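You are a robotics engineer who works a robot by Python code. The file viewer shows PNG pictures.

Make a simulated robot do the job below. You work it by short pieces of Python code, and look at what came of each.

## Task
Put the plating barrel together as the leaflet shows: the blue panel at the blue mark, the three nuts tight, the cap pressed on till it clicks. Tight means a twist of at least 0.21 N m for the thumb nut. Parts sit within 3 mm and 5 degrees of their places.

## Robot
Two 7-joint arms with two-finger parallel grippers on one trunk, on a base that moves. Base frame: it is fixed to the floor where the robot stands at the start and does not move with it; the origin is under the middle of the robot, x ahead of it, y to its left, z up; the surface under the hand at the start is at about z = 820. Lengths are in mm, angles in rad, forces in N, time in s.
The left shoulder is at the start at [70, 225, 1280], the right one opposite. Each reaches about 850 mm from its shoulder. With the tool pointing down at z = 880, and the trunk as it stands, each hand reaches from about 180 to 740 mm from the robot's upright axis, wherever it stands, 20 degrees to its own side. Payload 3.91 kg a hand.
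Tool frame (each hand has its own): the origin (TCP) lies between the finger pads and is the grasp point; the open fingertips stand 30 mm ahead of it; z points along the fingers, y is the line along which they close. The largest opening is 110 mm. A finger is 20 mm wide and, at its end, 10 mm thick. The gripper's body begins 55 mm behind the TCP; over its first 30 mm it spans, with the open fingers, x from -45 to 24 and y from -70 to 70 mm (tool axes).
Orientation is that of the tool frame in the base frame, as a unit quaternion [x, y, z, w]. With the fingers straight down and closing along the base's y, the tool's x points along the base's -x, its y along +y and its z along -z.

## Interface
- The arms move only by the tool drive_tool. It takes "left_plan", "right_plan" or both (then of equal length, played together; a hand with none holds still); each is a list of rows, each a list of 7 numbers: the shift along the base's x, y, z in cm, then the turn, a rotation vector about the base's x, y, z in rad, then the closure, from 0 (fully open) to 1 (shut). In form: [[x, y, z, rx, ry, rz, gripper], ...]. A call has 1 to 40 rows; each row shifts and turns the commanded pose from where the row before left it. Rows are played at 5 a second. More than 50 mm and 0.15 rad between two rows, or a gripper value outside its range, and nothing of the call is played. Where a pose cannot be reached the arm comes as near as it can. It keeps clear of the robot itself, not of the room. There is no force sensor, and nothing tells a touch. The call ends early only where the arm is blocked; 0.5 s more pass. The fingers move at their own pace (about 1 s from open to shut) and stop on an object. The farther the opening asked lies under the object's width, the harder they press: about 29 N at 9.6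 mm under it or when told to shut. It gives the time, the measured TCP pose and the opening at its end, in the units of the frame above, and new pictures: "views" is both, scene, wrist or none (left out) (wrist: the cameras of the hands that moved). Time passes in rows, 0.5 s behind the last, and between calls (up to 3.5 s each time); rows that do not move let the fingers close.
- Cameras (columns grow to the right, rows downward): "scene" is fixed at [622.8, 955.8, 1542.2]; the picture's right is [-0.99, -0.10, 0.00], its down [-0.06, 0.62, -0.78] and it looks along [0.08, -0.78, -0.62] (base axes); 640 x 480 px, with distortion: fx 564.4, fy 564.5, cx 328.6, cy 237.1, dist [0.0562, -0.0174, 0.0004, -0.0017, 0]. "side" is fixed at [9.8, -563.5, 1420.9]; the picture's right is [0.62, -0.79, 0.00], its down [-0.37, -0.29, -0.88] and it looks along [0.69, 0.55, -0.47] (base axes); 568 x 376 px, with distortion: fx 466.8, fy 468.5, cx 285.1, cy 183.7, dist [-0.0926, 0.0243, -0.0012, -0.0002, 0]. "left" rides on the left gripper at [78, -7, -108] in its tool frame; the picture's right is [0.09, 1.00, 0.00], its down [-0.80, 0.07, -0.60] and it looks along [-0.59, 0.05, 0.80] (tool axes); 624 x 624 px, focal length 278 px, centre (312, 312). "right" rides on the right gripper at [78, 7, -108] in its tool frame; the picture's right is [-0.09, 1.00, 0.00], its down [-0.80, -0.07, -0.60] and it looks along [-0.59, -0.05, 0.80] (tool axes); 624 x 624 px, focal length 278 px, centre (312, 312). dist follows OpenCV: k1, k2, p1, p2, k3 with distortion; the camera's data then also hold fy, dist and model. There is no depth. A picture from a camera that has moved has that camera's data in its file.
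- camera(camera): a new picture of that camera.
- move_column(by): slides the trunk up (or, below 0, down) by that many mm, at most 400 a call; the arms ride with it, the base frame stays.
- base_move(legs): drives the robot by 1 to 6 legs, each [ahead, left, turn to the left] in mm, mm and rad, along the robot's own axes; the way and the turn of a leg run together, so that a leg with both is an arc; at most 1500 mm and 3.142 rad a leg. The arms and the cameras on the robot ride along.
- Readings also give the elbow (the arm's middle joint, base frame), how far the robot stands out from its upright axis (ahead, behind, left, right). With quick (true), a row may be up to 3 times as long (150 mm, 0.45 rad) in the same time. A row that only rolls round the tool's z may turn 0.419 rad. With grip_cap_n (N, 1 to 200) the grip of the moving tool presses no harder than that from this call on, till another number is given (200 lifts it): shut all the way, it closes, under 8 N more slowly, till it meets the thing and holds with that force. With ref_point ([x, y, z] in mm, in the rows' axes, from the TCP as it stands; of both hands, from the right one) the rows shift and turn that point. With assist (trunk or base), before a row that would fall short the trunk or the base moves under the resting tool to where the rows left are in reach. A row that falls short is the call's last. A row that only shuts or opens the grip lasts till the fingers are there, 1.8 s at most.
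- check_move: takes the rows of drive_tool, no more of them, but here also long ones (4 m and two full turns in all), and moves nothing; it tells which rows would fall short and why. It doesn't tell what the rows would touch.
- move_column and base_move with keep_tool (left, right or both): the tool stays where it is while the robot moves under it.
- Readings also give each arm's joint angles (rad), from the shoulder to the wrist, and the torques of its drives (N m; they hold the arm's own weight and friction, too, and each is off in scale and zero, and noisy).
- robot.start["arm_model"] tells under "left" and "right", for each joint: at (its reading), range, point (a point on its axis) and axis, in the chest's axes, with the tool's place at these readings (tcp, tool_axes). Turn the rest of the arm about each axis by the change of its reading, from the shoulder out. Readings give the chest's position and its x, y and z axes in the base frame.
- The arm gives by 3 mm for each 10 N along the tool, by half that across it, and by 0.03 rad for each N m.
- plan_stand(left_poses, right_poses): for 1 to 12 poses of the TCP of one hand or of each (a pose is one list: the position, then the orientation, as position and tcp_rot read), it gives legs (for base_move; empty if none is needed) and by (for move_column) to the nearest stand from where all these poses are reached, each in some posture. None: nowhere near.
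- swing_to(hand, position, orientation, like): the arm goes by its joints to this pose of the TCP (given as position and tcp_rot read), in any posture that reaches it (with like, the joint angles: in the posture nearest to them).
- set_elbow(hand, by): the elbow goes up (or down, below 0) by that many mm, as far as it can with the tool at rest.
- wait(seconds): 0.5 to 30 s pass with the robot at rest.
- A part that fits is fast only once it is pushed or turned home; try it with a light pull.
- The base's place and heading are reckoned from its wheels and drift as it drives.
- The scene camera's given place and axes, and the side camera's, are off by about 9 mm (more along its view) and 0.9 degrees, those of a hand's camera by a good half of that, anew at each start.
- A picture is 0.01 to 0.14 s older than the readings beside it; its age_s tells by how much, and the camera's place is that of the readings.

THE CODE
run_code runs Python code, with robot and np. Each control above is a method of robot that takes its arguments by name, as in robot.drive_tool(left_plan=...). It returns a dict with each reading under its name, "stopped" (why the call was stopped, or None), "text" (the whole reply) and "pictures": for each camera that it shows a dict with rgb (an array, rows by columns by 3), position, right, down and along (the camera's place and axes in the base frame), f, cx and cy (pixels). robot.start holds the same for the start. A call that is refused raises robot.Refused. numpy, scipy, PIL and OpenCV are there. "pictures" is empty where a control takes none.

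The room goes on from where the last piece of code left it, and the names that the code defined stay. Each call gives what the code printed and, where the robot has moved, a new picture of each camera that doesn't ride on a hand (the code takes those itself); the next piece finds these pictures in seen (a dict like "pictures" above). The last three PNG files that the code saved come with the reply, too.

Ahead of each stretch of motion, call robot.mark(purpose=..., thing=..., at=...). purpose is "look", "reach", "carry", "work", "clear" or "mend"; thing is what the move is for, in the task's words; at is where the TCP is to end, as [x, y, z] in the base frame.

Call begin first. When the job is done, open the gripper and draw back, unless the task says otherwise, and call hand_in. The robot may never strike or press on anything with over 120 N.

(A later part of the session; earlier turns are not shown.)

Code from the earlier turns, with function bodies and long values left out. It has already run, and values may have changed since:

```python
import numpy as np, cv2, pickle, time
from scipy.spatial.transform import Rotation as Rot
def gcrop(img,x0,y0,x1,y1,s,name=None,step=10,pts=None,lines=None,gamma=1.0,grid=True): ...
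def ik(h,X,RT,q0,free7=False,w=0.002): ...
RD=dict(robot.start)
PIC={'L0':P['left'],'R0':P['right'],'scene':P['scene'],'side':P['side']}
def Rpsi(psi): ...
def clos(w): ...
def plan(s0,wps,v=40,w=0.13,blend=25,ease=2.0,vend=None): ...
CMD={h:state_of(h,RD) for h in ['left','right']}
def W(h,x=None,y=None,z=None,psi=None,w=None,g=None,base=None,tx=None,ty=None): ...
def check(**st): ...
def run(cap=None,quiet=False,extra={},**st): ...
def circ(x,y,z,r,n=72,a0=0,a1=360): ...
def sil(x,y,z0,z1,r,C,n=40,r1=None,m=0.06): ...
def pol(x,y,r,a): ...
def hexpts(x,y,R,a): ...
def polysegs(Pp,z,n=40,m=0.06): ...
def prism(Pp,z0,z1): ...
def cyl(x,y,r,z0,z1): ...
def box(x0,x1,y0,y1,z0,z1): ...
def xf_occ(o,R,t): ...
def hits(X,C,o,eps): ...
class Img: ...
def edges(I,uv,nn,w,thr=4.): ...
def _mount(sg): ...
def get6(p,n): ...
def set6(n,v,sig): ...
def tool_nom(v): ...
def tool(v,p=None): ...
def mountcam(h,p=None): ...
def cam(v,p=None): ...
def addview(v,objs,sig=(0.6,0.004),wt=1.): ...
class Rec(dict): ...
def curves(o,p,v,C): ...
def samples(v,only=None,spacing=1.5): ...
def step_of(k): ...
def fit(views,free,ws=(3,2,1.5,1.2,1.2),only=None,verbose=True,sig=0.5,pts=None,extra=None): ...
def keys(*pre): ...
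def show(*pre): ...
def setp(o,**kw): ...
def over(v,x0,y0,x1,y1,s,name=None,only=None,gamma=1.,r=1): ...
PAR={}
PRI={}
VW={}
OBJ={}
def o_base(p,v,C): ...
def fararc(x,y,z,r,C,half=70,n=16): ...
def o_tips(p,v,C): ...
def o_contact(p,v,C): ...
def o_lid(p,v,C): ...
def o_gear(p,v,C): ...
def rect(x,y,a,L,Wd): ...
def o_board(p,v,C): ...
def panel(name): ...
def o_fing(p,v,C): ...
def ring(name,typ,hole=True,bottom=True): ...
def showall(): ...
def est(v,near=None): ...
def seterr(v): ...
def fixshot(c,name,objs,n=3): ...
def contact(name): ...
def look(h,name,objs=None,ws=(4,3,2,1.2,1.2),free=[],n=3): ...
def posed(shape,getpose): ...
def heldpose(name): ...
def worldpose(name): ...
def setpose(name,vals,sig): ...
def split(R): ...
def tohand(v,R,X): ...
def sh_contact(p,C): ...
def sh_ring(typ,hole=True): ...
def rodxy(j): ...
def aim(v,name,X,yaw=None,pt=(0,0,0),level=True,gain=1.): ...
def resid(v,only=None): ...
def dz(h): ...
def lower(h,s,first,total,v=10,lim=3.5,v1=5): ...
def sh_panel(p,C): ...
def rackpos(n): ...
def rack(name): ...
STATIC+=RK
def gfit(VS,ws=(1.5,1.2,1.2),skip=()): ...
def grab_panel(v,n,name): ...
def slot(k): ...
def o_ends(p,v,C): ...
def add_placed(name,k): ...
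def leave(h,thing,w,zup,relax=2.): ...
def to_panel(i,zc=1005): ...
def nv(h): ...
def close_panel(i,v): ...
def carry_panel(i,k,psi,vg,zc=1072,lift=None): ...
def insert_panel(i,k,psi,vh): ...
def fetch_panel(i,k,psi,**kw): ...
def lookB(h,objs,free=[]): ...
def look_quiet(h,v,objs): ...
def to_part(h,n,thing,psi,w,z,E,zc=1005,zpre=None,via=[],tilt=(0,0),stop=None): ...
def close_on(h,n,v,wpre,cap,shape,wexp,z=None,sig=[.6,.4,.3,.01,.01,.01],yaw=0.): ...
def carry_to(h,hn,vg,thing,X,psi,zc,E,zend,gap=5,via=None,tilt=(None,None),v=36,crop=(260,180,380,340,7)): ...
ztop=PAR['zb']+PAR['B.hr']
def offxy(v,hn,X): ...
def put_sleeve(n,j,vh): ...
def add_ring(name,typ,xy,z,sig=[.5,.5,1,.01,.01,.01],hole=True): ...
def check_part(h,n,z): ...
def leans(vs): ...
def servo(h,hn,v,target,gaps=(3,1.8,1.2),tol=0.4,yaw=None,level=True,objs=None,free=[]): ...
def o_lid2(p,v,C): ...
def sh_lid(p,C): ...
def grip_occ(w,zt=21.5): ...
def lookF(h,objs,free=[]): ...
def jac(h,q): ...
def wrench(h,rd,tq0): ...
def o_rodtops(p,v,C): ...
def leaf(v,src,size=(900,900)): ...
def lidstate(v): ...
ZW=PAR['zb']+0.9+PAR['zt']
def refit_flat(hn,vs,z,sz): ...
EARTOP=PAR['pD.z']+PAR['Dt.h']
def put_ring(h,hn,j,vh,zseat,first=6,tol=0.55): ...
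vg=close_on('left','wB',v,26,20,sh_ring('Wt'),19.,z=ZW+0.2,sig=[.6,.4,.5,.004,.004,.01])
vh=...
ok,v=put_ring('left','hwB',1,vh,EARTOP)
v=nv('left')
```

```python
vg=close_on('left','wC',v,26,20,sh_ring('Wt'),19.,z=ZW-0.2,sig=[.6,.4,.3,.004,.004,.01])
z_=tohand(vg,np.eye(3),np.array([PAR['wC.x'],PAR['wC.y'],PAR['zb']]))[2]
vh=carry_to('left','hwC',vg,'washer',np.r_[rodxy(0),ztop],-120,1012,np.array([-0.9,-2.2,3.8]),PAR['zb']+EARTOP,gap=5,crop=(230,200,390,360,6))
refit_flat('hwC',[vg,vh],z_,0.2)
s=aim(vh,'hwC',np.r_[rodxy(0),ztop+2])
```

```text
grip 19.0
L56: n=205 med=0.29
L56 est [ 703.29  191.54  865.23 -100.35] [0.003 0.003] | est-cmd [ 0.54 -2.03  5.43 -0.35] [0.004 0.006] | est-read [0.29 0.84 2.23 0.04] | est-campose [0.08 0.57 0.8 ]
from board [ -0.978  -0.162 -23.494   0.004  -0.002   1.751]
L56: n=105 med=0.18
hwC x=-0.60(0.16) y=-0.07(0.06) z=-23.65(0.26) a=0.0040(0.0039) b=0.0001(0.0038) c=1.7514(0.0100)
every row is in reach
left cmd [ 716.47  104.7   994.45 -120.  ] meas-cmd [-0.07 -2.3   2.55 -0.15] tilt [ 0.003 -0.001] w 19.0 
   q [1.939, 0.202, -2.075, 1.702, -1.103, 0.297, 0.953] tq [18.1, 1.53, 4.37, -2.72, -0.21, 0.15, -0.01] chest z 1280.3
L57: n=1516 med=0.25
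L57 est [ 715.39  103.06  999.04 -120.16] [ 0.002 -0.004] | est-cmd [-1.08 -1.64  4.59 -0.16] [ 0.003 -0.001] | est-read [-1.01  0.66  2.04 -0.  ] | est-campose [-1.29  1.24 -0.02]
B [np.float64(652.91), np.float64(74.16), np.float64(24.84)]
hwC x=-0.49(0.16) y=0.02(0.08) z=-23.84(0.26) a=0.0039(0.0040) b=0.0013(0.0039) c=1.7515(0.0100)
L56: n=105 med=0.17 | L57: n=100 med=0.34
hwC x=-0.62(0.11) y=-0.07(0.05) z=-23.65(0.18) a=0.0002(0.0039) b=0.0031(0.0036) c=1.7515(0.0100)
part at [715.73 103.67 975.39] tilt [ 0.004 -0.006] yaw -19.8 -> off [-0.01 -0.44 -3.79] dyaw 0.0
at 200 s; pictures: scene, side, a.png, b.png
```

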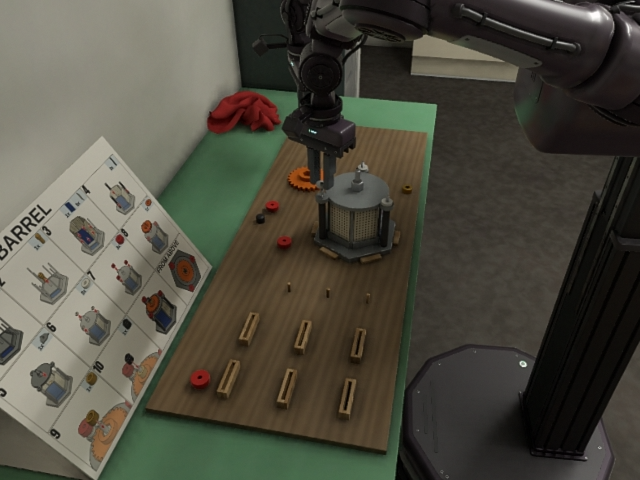

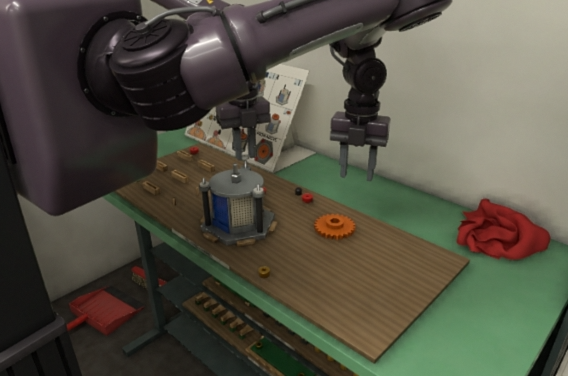

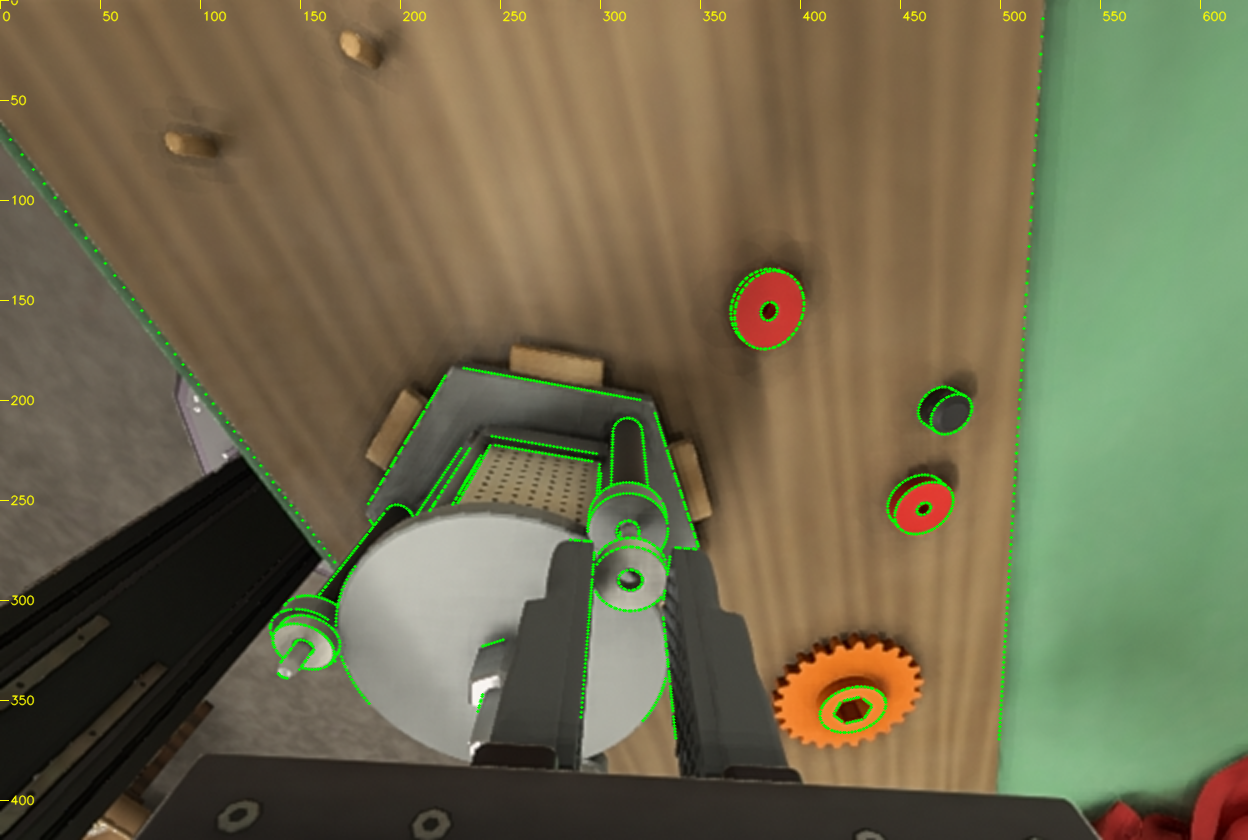

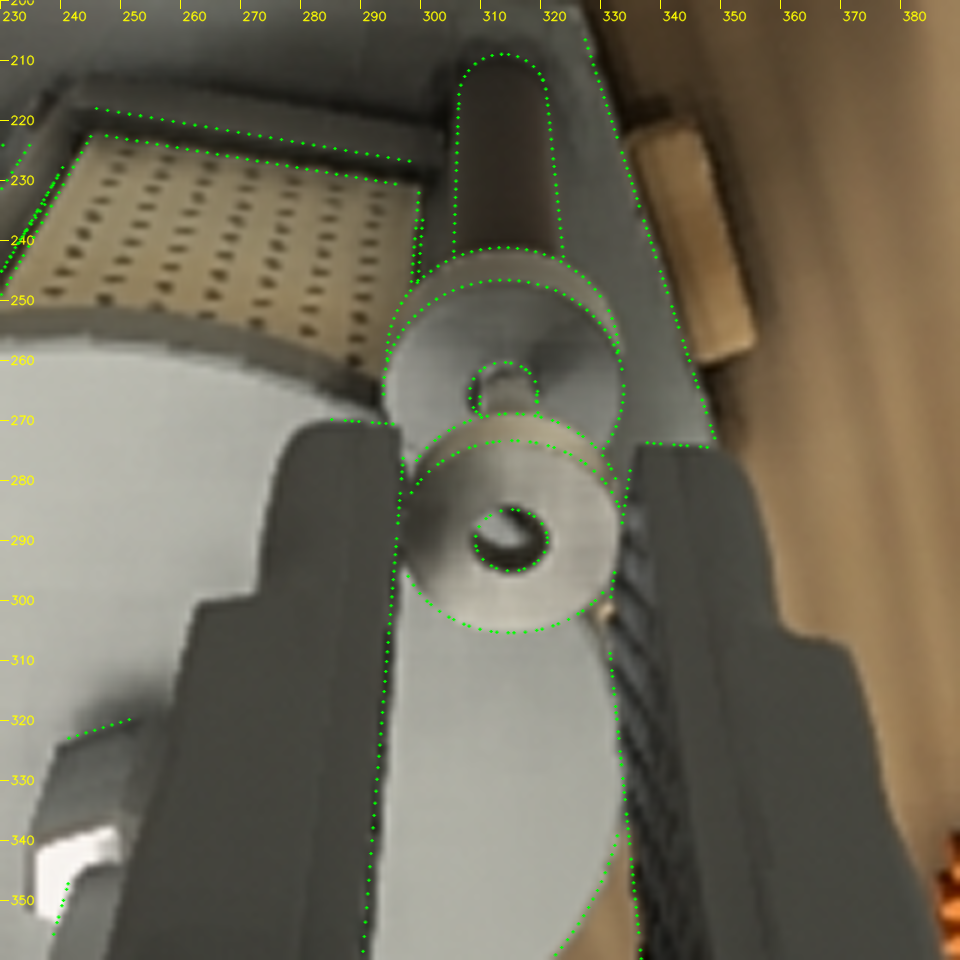

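```python
ok,v=put_ring('left','hwC',0,vh,EARTOP); print(ok)
for name,h,psi,X in [('n1','left',-20,(787,123,870)),('n1','left',-60,(787,123,870)),('B','left',-20,(716,103,985)),('B','left',-340,(716,103,985)),('A','left',-20,(596,114,985)),('A','left',-340,(596,114,985))]:
    q_,e_,mg=ik(h,np.array(X)-np.array(RD['chest position']),Rpsi(psi),np.array(RD[h+'_joint angles']),True); print(name,psi,q_.round(2),round(e_,2))
```

```text
part at [715.73 103.67 975.39] tilt [ 0.004 -0.006] yaw -19.8 -> off [-0.01 -0.44 -5.79] dyaw 0.0
after first: dz 2.54 [18.54, 2.02, 4.58, -2.47, -0.08, -0.02, 0.01]
left cmd [ 716.46  104.26  969.85 -120.  ] meas-cmd [-1.36 -1.66  3.55  0.  ] tilt [ 0.001 -0.002] w 19.0 
   q [1.89, 0.188, -2.1, 1.679, -1.077, 0.257, 0.946] tq [17.51, 1.34, 4.3, -2.51, -0.17, 0.05, 0.01] chest z 1280.3
L58: n=1439 med=0.24
L58 est [ 715.98  102.99  975.16 -120.18] [ 0.001 -0.003] | est-cmd [-0.48 -1.27  5.3  -0.18] [ 0.002 -0.   ] | est-read [ 0.88  0.39  1.76 -0.18] | est-campose [ 0.8   1.31 -0.36]
B [np.float64(652.91), np.float64(74.08), np.float64(24.87)]
part at [716.31 103.6  951.51] tilt [ 0.004 -0.005] yaw -19.83 -> off [-0.6  -0.41 -0.02] dyaw 0.0
True
n1 -20 [ 1.5   0.14 -2.    1.17 -1.13  0.11  2.28] 0.0
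n1 -60 [ 1.5   0.14 -2.    1.17 -1.13  0.11  1.59] 0.0
B -20 [ 1.9   0.2  -2.09  1.67 -1.09  0.28  2.68] 0.0
B -340 [ 1.9   0.2  -2.09  1.67 -1.09  0.28  3.38] 0.0
A -20 [ 1.95  0.28 -2.05  2.12 -1.07  0.13  3.01] 0.0
A -340 [ 1.95  0.28 -2.05  2.12 -1.07  0.13  3.71] 0.0
at 203 s; pictures: scene, side, b.png
```

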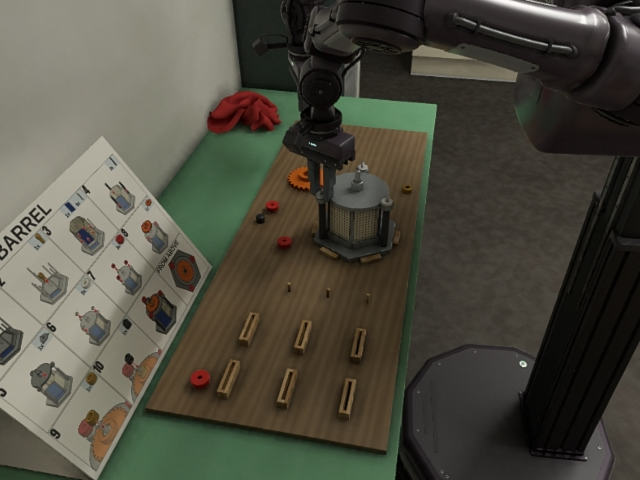

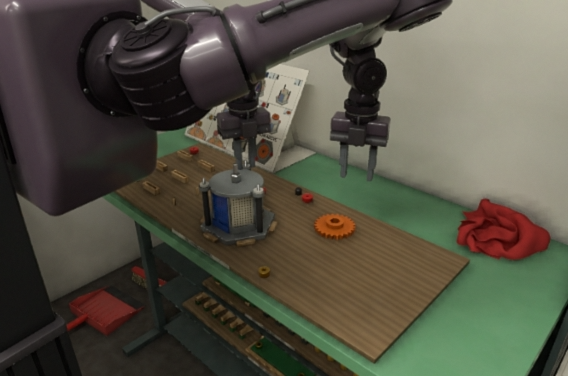

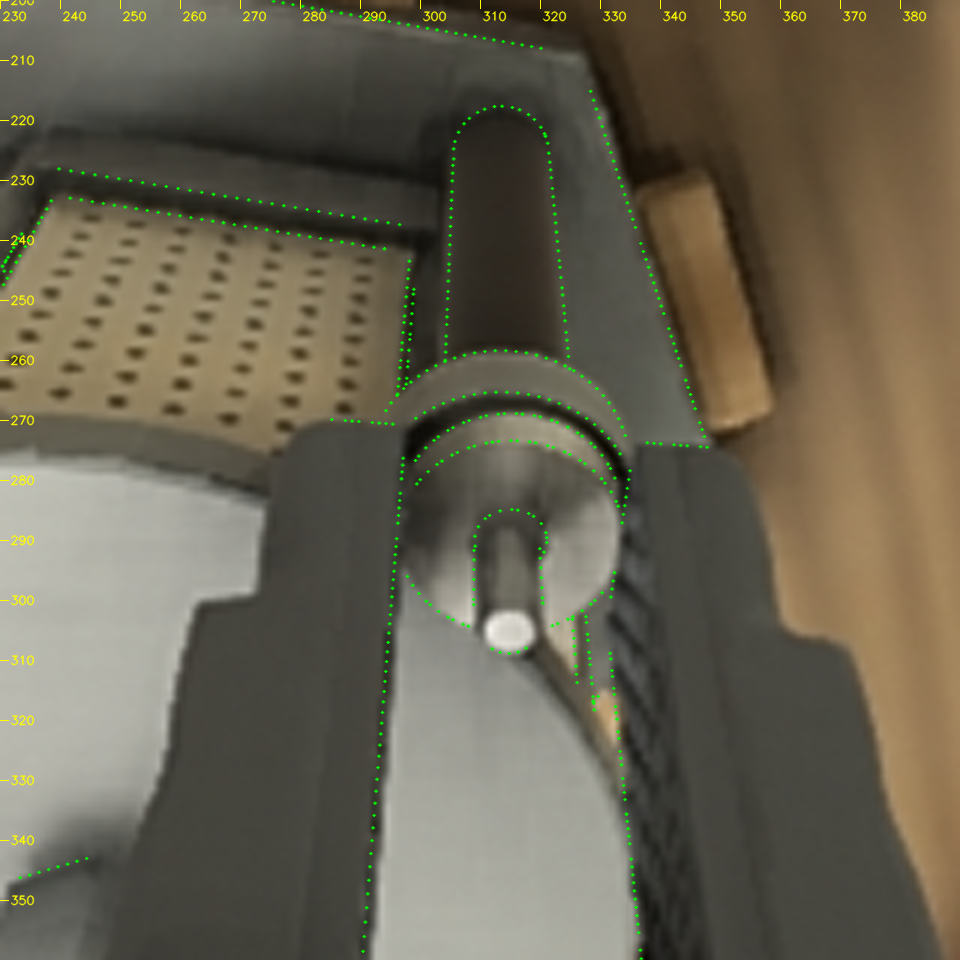

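```python
run(left=leave('left','washer',32,1010,relax=1),quiet=True); add_ring('pW0','Wt',rodxy(0),EARTOP)
ZN=PAR['zb']+3.5+PAR['zt']
robot.mark(purpose='reach',thing='thumb nut',at=[PAR['n1.x'],PAR['n1.y'],ZN])
E=np.array([-0.3,-1.3,4.3]); b=W('left',PAR['n1.x']-E[0],PAR['n1.y']-E[1],1003,-164,w=44)
st=plan(CMD['left'],[W('left',z=1003,w=40),b,W('left',base=b,z=ZN+1.5-E[2])],v=36,blend=[10,15],ease=3); check(left=st); run(left=st)
v=nv('left'); look('left',v,free=keys('n1')); print('off',np.array([PAR['n1.x'],PAR['n1.y'],ZN])-est(v)[:3])
over(v,0,0,624,420,2,'a.png'); gcrop(PIC[v]['rgb'],260,230,370,340,9,'b.png',gamma=0.7);
```

```text
every row is in reach
left cmd [ 787.73  124.27  864.34 -164.  ] meas-cmd [ 1.07 -2.97  1.66  0.1 ] tilt [0.006 0.003] w 43.2 
   q [1.607, 0.082, -2.206, 1.215, -0.983, 0.236, -0.096] tq [21.63, 0.6, 3.83, -1.89, -0.04, -0.04, 0.09] chest z 1281.8
L59: n=689 med=0.31
L59 est [ 788.85  121.34  869.91 -164.25] [0.009 0.005] | est-cmd [ 1.12 -2.93  5.57 -0.25] [0.01  0.009] | est-read [ 0.05  0.04  3.91 -0.35] | est-campose [-0.7  -0.83  2.13]
off [-0.838  1.514 -2.773]
at 206 s; pictures: scene, side, a.png, b.png
```

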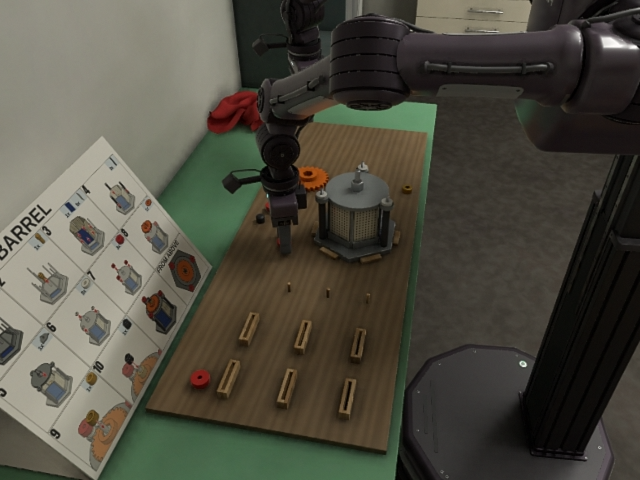

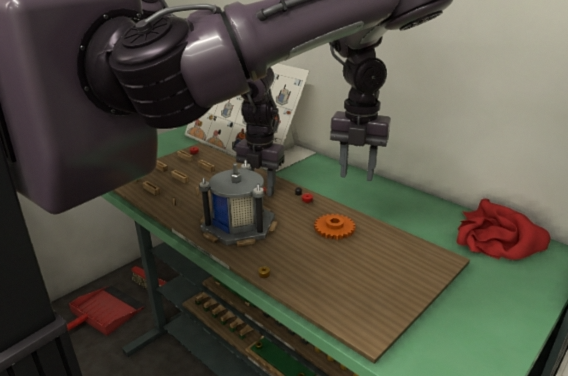

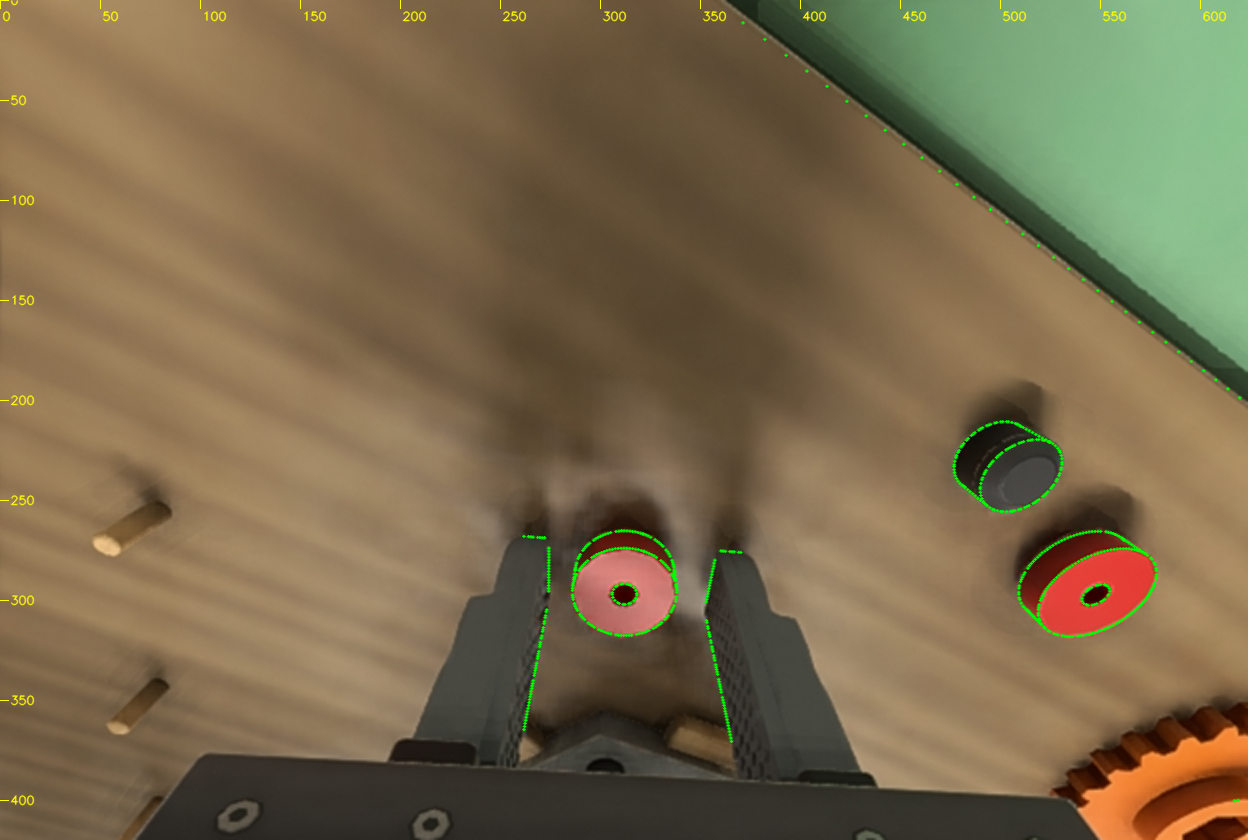

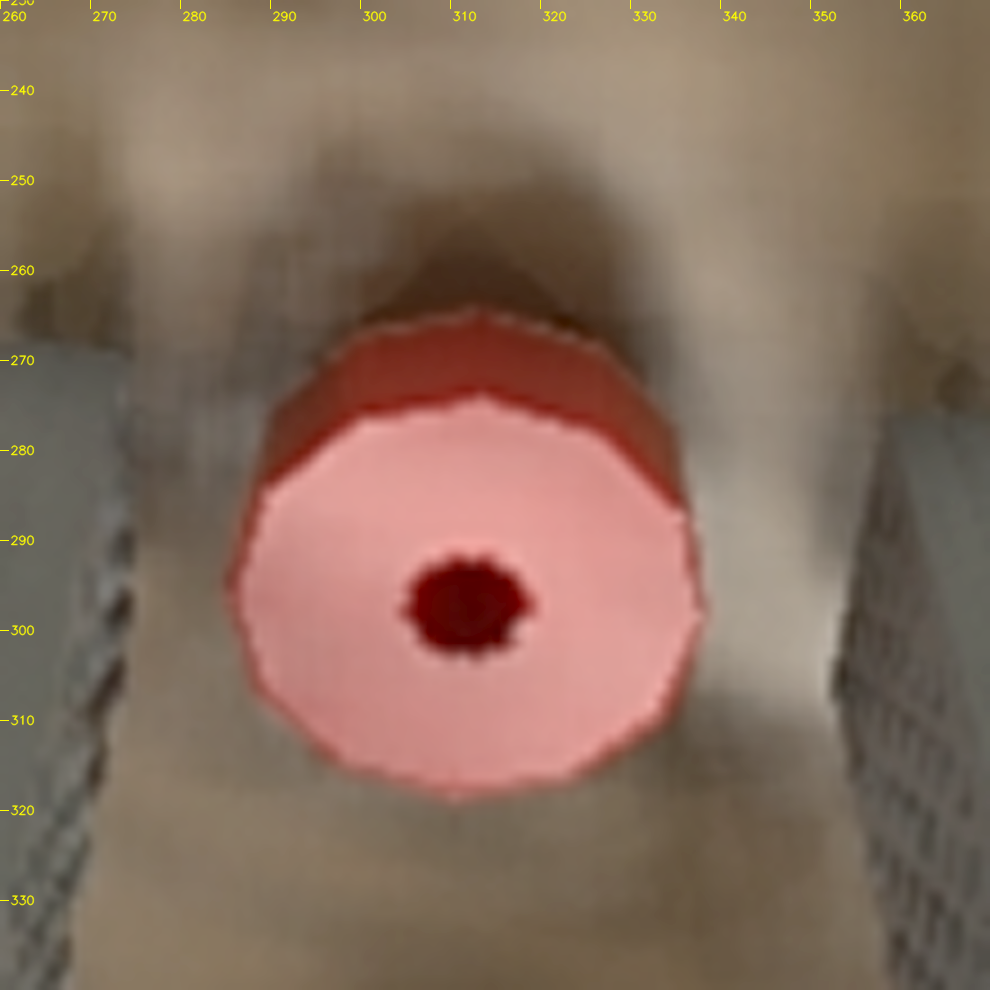

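```python
def sh_nut(p,C):
    zt=p['Nt.h']; z0=zt-p['Nt.t']; Q=np.array([pol(0,0,p['Nt.R'],30*k) for k in range(12)])
    cs=polysegs(Q,zt,10,0.15)+polysegs(Q,z0,10,0.15)+[circ(0,0,zt,p['Nt.ri'],40)]
    return cs,[prism(Q,z0,zt)]
def nutobj(n):
    return posed(sh_nut,lambda p,v:(Rot.from_euler('z',p[n+'.yaw'],degrees=True).as_matrix(),np.array([p[n+'.x'],p[n+'.y'],p['zb']])))
setp('Nt',R=13.9)
for n in ['n1','n2','n3']: setp(n,yaw=(14,30)); OBJ[n]=nutobj(n)
def scan_yaw(n,vs,key=None,rng=np.arange(0,30,3.),scale=1.):
    key=key or n+'.yaw'; sc=[]
    for y in rng:
        PAR[key]=y*scale; e=[]
        for vv in vs:
            c,S=samples(vv,[n])
            if n in S: off,g,ok=edges(VW[vv]['I'],S[n]['uv'],S[n]['nn'],1.5); e+=list(np.minimum(np.abs(off[ok]),1))
        sc.append(np.mean(e))
    PAR[key]=rng[np.argmin(sc)]*scale; PRI[key]=(PAR[key],10*scale); print(n,np.round(sc,2),PAR[key]/scale)
for n,vs in [('n1',['L59','L37','L16','R14','L57']),('n2',['L59','R3','R22','L9']),('n3',['L17','L18','L27'])]:
    scan_yaw(n,vs); fit(vs,keys(n)+(['Nt.R'] if n=='n1' else []),only=[n],ws=(1.5,1.2,1.2)); show(n)
show('Nt'); fit([v],keys(v,'n1'),ws=(1.5,1.2)); seterr(v); show('n1')
over(v,260,230,370,340,9,'b.png',gamma=0.7);
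```

```text
n1 [0.63 0.62 0.63 0.64 0.64 0.64 0.65 0.63 0.63 0.62] 27.0
L59: n=146 med=0.46 | L37: n=140 med=0.32 | L16: n=143 med=0.40 | R14: n=142 med=0.35 | L57: n=95 med=0.12
n1 x=787.33(0.03) y=123.03(0.03) yaw=18.73(0.70)
n2 [0.33 0.33 0.33 0.3  0.26 0.23 0.23 0.28 0.3  0.32] 15.0
L59: n=161 med=0.19 | R3: n=136 med=0.21 | R22: n=154 med=0.14 | L9: n=114 med=0.09
n2 x=831.26(0.02) y=8.71(0.02) yaw=16.41(0.66)
n3 [0.55 0.55 0.55 0.56 0.58 0.59 0.59 0.59 0.58 0.57] 3.0
L17: n=125 med=0.47 | L18: n=126 med=0.37 | L27: n=66 med=0.52
n3 x=860.24(0.05) y=450.18(0.05) yaw=1.70(1.21)
Nt h=15.00(0.07) r=13.59(0.02) ri=3.21(0.03) t=9.19(0.09) R=13.96(0.02)
L59: n=610 med=0.23
L59 est [ 788.68  121.09  869.41 -164.17] [0.007 0.004] | est-cmd [ 0.95 -3.18  5.07 -0.17] [0.008 0.007] | est-read [-0.12 -0.21  3.41 -0.27] | est-campose [-0.87 -1.07  1.63]
n1 x=787.57(0.18) y=122.77(0.13) yaw=16.54(1.44)
at 206 s; pictures: b.png
```

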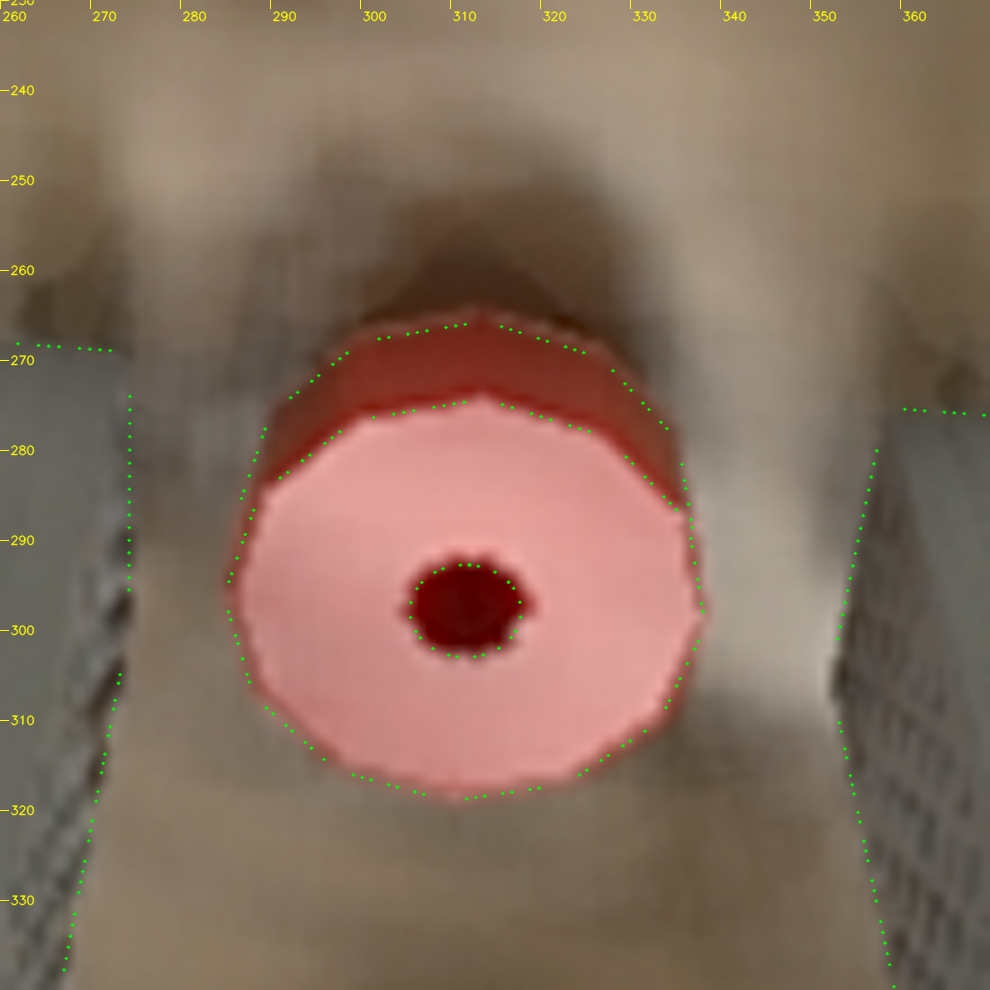

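```python
def close_nut(h,n,v,psi,cap=20):
    e=est(v); s=CMD[h].copy(); s[:2]+=np.array([PAR[n+'.x'],PAR[n+'.y']])-e[:2]; s[2]+=ZN-e[2]; s[3]+=psi-e[3]; s[4:6]-=0.7*e[4:6]; s[6]=clos(34)
    st=plan(CMD[h],[s],ease=0.5); run(quiet=True,cap=cap,**{h:st+[W(h,base=s,g=1)]}); w=RD[h+'_grip_width']; print('grip',w); assert abs(w-26.5)<1.8
    STATIC.remove(n); v=nv(h); look(h,v,STATIC+[n],free=keys(n)); hn='h'+n; VW[v]['objs'].remove(n)
    d=tohand(v,Rot.from_euler('z',PAR[n+'.yaw'],degrees=True).as_matrix(),np.array([PAR[n+'.x'],PAR[n+'.y'],PAR['zb']])); print('from board',d)
    setpose(hn,d,[.6,.4,.3,.005,.005,.05]); OBJ[hn]=posed(sh_nut,heldpose(hn)); VW[v]['objs'].append(hn); return v
vg=close_nut('left','n1',v,-148.5)
vh=carry_to('left','hn1',vg,'thumb nut',np.r_[rodxy(0),ztop],-12,1012,np.array([-1.0,-1.8,4.3]),PAR['zb']+EARTOP+5,gap=5,via=[W('left',z=975),W('left',775,120,1012,-110)],tilt=(-0.002,0.001),crop=(230,200,390,360,6))
s=aim(vh,'hn1',np.r_[rodxy(0),ztop+2])
```

```text
grip 27.6
L60: n=561 med=0.31
L60 est [ 786.37  123.02  867.08 -148.56] [-0.001  0.001] | est-cmd [-0.25 -2.93  5.01 -0.23] [0.005 0.007] | est-read [-0.33  0.92  2.38 -0.03] | est-campose [-0.28 -0.25  0.82]
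from board [ -0.52    0.323 -25.335   0.      0.001   2.907]
every row is in reach
left cmd [717.15 104.56 995.64 -12.  ] meas-cmd [-0.65 -3.46  2.36 -0.17] tilt [-0.005  0.007] w 27.6 
   q [1.81, 0.253, -1.918, 1.663, -1.26, 0.206, 2.759] tq [18.47, 0.99, 4.97, -1.98, -0.05, 0.12, -0.02] chest z 1279.9
L61: n=1309 med=0.23
L61 est [ 715.33  102.53 1000.19  -12.25] [-0.007  0.004] | est-cmd [-1.83 -2.03  4.56 -0.25] [-0.005  0.003] | est-read [-1.17  1.43  2.19 -0.08] | est-campose [-0.9  -0.49  0.23]
B [np.float64(652.52), np.float64(74.11), np.float64(24.79)]
hn1 x=-0.66(0.15) y=-0.00(0.07) z=-25.53(0.20) a=0.0016(0.0045) b=0.0040(0.0045) c=2.9047(0.0190)
part at [714.58 102.49 974.67] tilt [-0.004  0.007] yaw 154.17 -> off [ 0.77  0.65 -3.06] dyaw 0.0
at 214 s; pictures: scene, side, a.png, b.png
```

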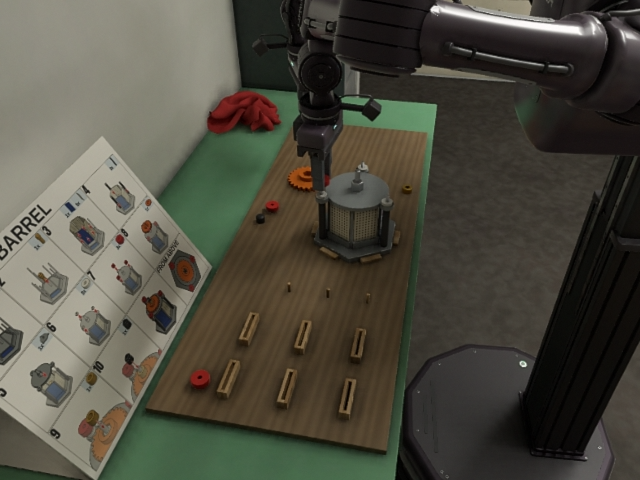

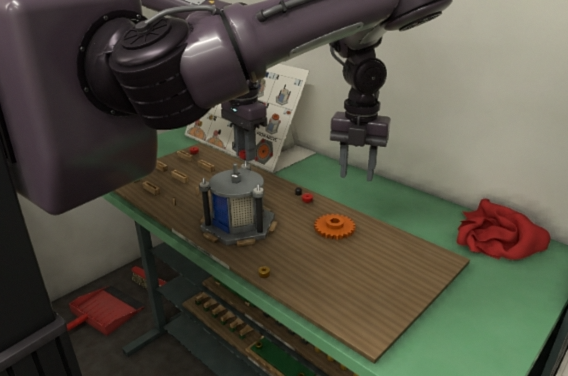

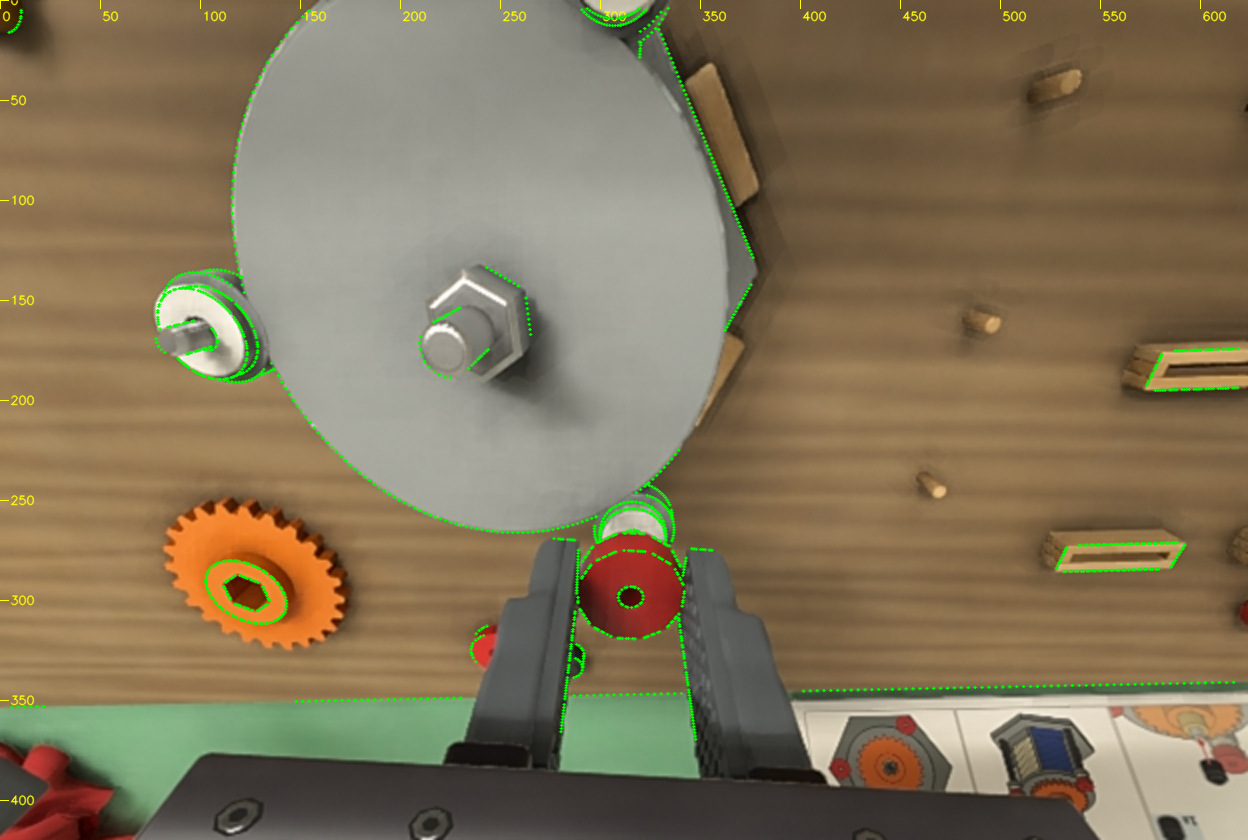

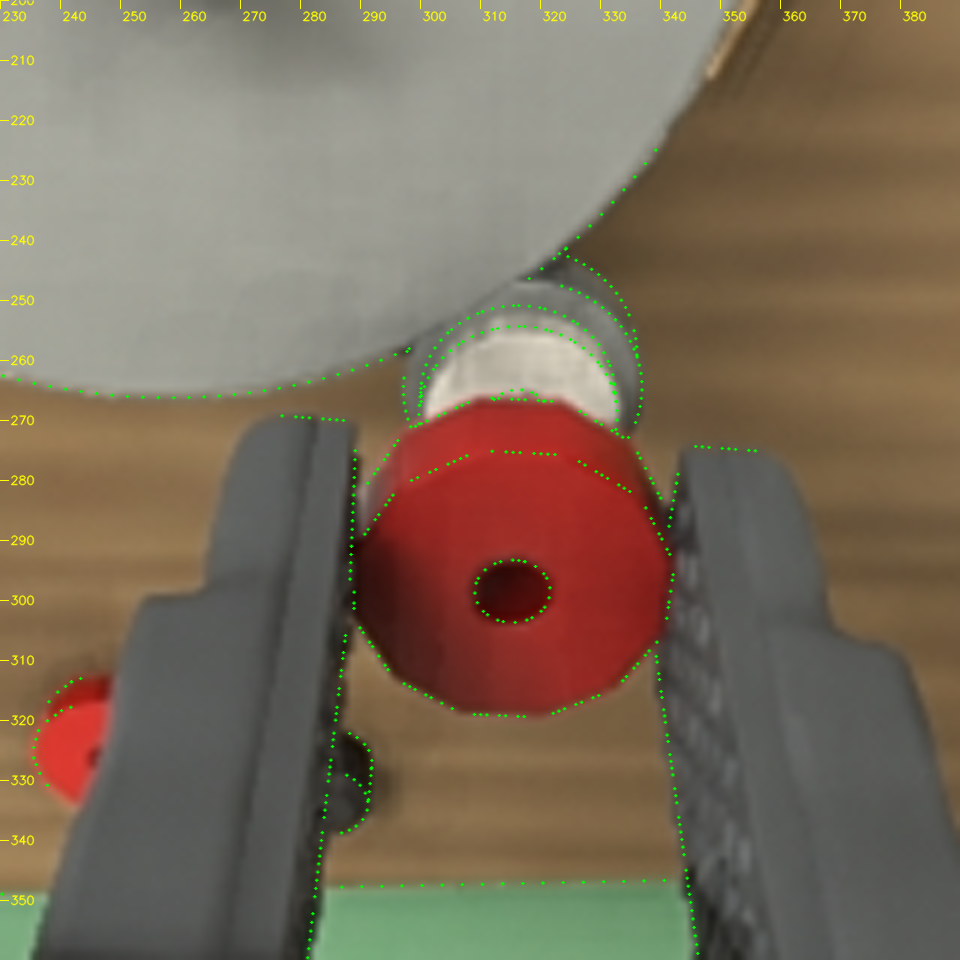

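```python
import inspect
print(RD['text'])
v=lookB('left',STATIC+['hn1'],keys('hn1')); show('hn1')
print(offxy(v,'hn1',np.r_[rodxy(0),ztop]), rodxy(0), est(v))
over(v,0,0,624,624,2,'a.png'); over(v,250,170,390,350,6,'b.png')
from PIL import Image
Image.fromarray(PIC[v]['rgb'][170:350,250:390]).resize((840,1080),Image.LANCZOS).save('c.png')
```

```text
clock: 213.8
left_position: [716.5, 101.1, 998.0]
left_tcp_rot: [0.106, 0.994, -0.003, -0.003]
left_grip_width: 27.6
left_joint angles: [1.81, 0.253, -1.918, 1.663, -1.26, 0.206, 2.759]
left_joint torques: [18.47, 0.99, 4.97, -1.98, -0.05, 0.12, -0.02]
left_elbow: [615.7, 364.6, 1342.7]
right_position: [778.6, -151.8, 1000.4]
right_tcp_rot: [0.985, 0.174, 0.0, 0.001]
right_grip_width: 44.0
right_joint angles: [1.984, 0.66, -2.232, 1.635, -1.15, 0.297, -0.99]
right_joint torques: [16.33, -1.19, 7.9, -2.89, -0.19, -0.01, 0.14]
right_elbow: [556.1, -314.4, 1368.4]
left joints allow a turn about the tool's z of: [6.109, -0.349]
trunk travel left (down, up): [-775.0, 165.0]
robot x, y, heading: [255.4, 81.4, -0.003]
stands out: [623.0, 265.0, 348.0, 479.0]
chest position: [261.7, 78.6, 1279.9]
chest axes: [[1.0, 0.0004, -0.0047], [-0.0004, 1.0, 0.0009], [0.0047, -0.0009, 1.0]]
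L62: n=1313 med=0.23
L62 est [ 715.32  102.52 1000.19  -12.26] [-0.007  0.004] | est-cmd [-1.83 -2.04  4.56 -0.26] [-0.005  0.003] | est-read [-1.18  1.42  2.19 -0.08] | est-campose [-0.9  -0.5   0.23]
B [np.float64(652.49), np.float64(74.11), np.float64(24.79)]
hn1 x=-0.66(0.15) y=-0.00(0.07) z=-25.53(0.20) a=0.0017(0.0045) b=0.0038(0.0045) c=2.9043(0.0190)
(array([0.747, 0.652]), np.float64(5.066322482947157)) [715.327 103.136] [ 715.322  102.524 1000.194  -12.255   -0.007    0.004]
at 214 s; pictures: a.png, b.png, c.png
```

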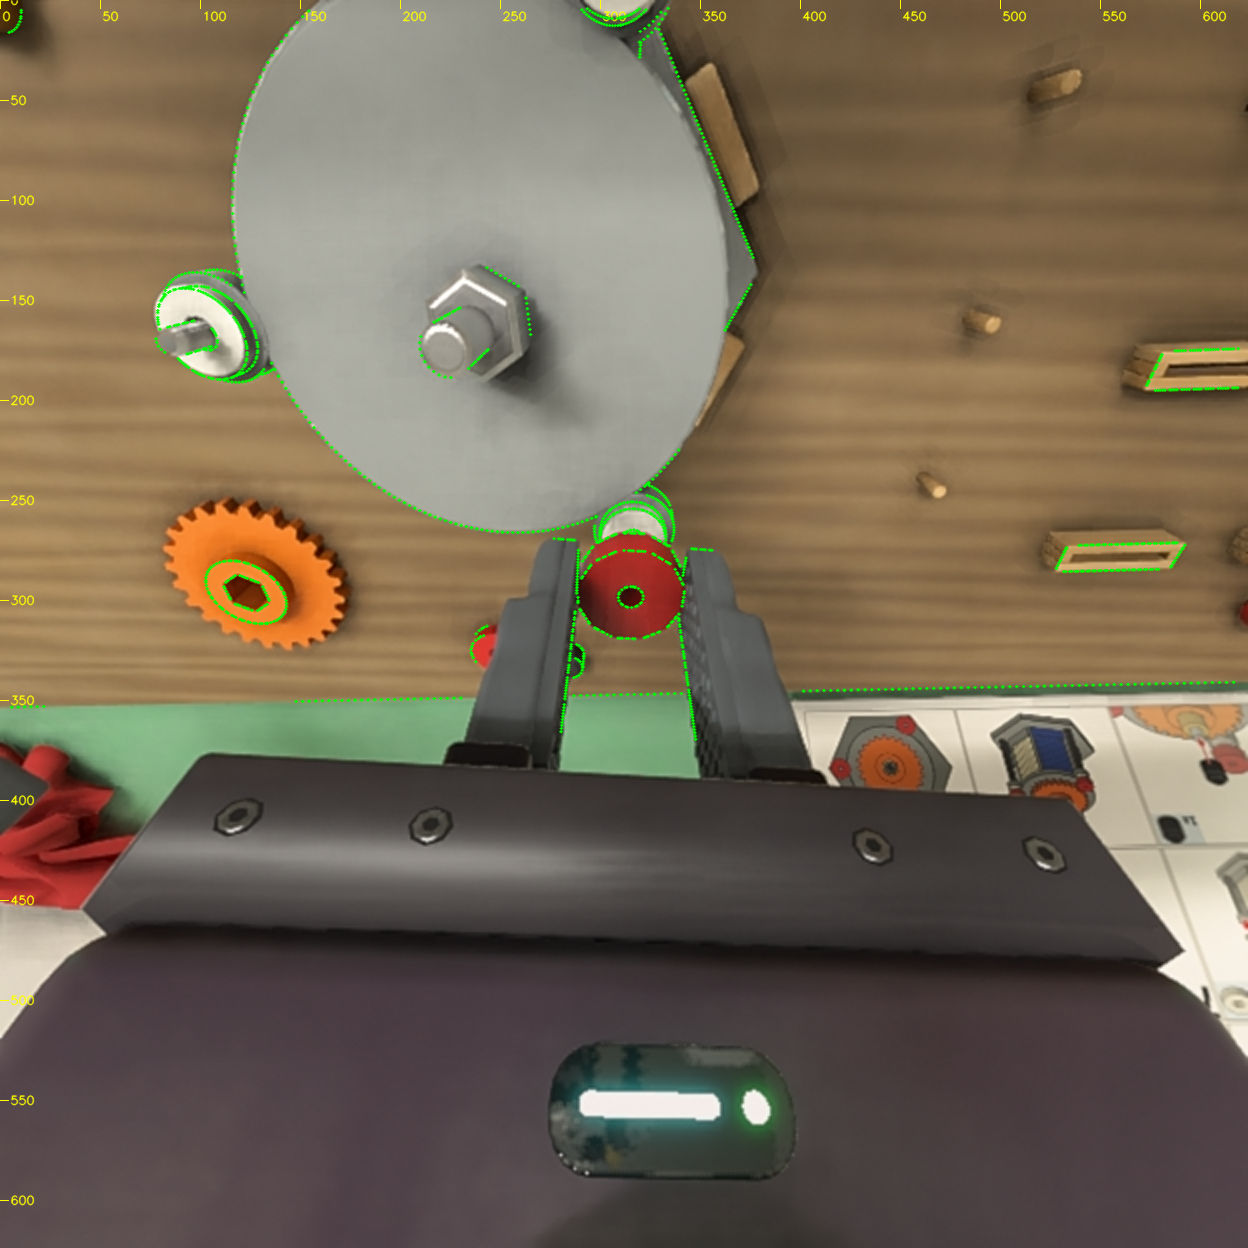

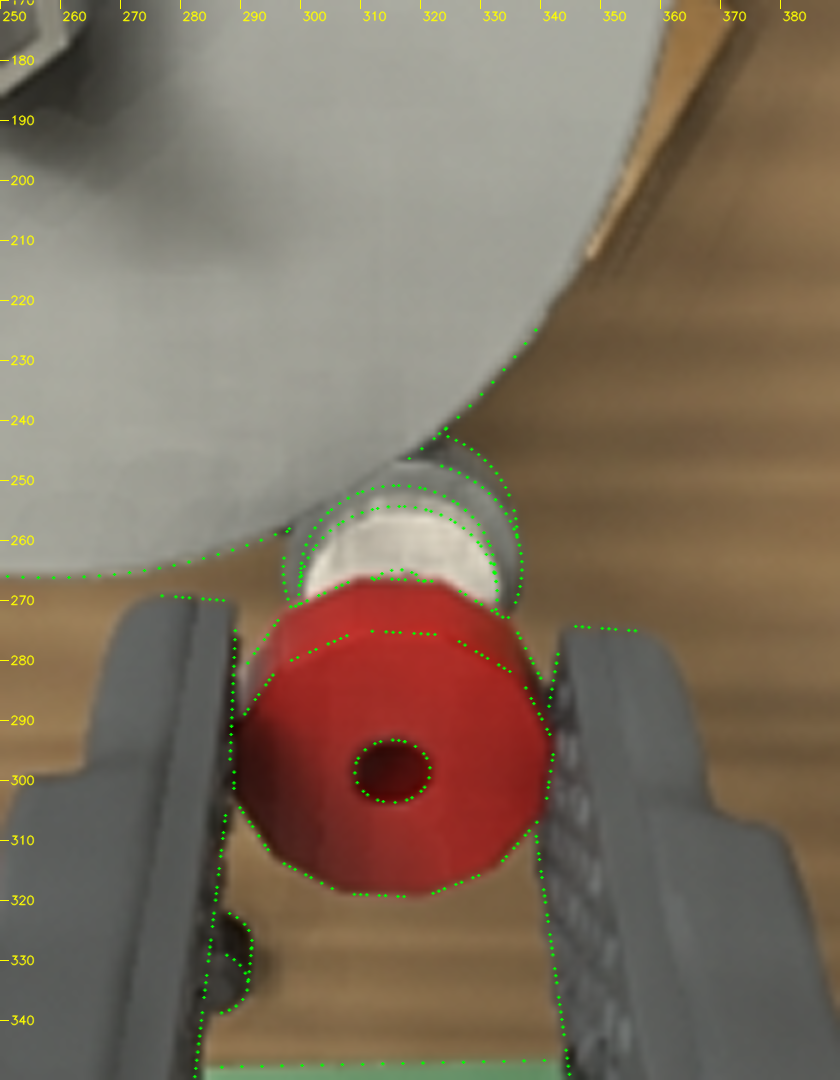

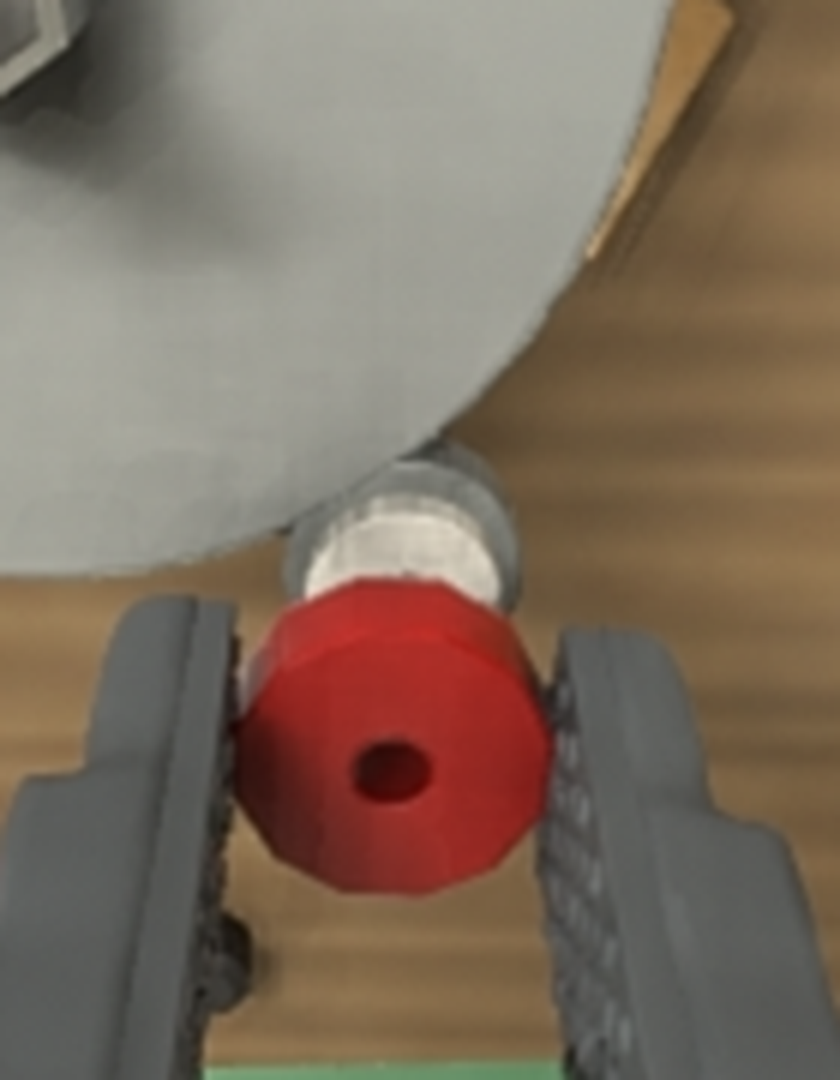

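```python
h='left'; hn='hn1'
robot.mark(purpose='carry',thing='thumb nut',at=[float(rodxy(0)[0]),float(rodxy(0)[1]),989.])
tq_free=np.array(RD['left_joint torques'])
v,s,o=servo(h,hn,v,lambda:np.r_[rodxy(0),ztop],gaps=(2.5,1.5),tol=0.45,level=True); print(o,s,CMD[h],dz(h))
print(RD['left_joint torques'])
over(v,250,170,390,350,6,'b.png')
```

```text
part at [714.58 102.48 974.67] tilt [-0.004  0.007] yaw 154.15 -> off [ 0.75  0.65 -2.57] dyaw 0.0
L63: n=1255 med=0.22
L63 est [716.14 102.49 997.66 -12.28] [-0.005 -0.004] | est-cmd [-1.58 -2.61  4.59 -0.28] [-0.007  0.002] | est-read [-1.66  1.19  1.46 -0.22] | est-campose [-2.03  0.03  0.8 ]
B [np.float64(652.57), np.float64(74.11), np.float64(24.73)]
part at [715.6  102.5  972.13] tilt [-0.002 -0.001] yaw 154.12 -> off [-0.17  0.56 -1.03] dyaw 0.0
L64: n=1241 med=0.22
L64 est [716.01 103.65 996.49 -12.31] [-0.005 -0.005] | est-cmd [-1.53 -2.01  4.44 -0.31] [-0.008  0.002] | est-read [-1.39 -0.45  2.19 -0.25] | est-campose [-1.96 -0.55  0.34]
B [np.float64(652.64), np.float64(74.2), np.float64(24.69)]
part at [715.49 103.65 970.95] tilt [-0.003 -0.001] yaw 154.09 -> off [ 0.03 -0.53 -1.35] dyaw 0.0
0.5358383216727091 [717.576 105.124 990.695 -11.999   0.002  -0.006   1.   ] [717.542 105.659 992.047 -11.999   0.002  -0.006   1.   ] 2.25328220300662
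[18.23, 1.69, 4.87, -1.96, -0.06, 0.15, 0.0]
at 215 s; pictures: scene, side, b.png
```

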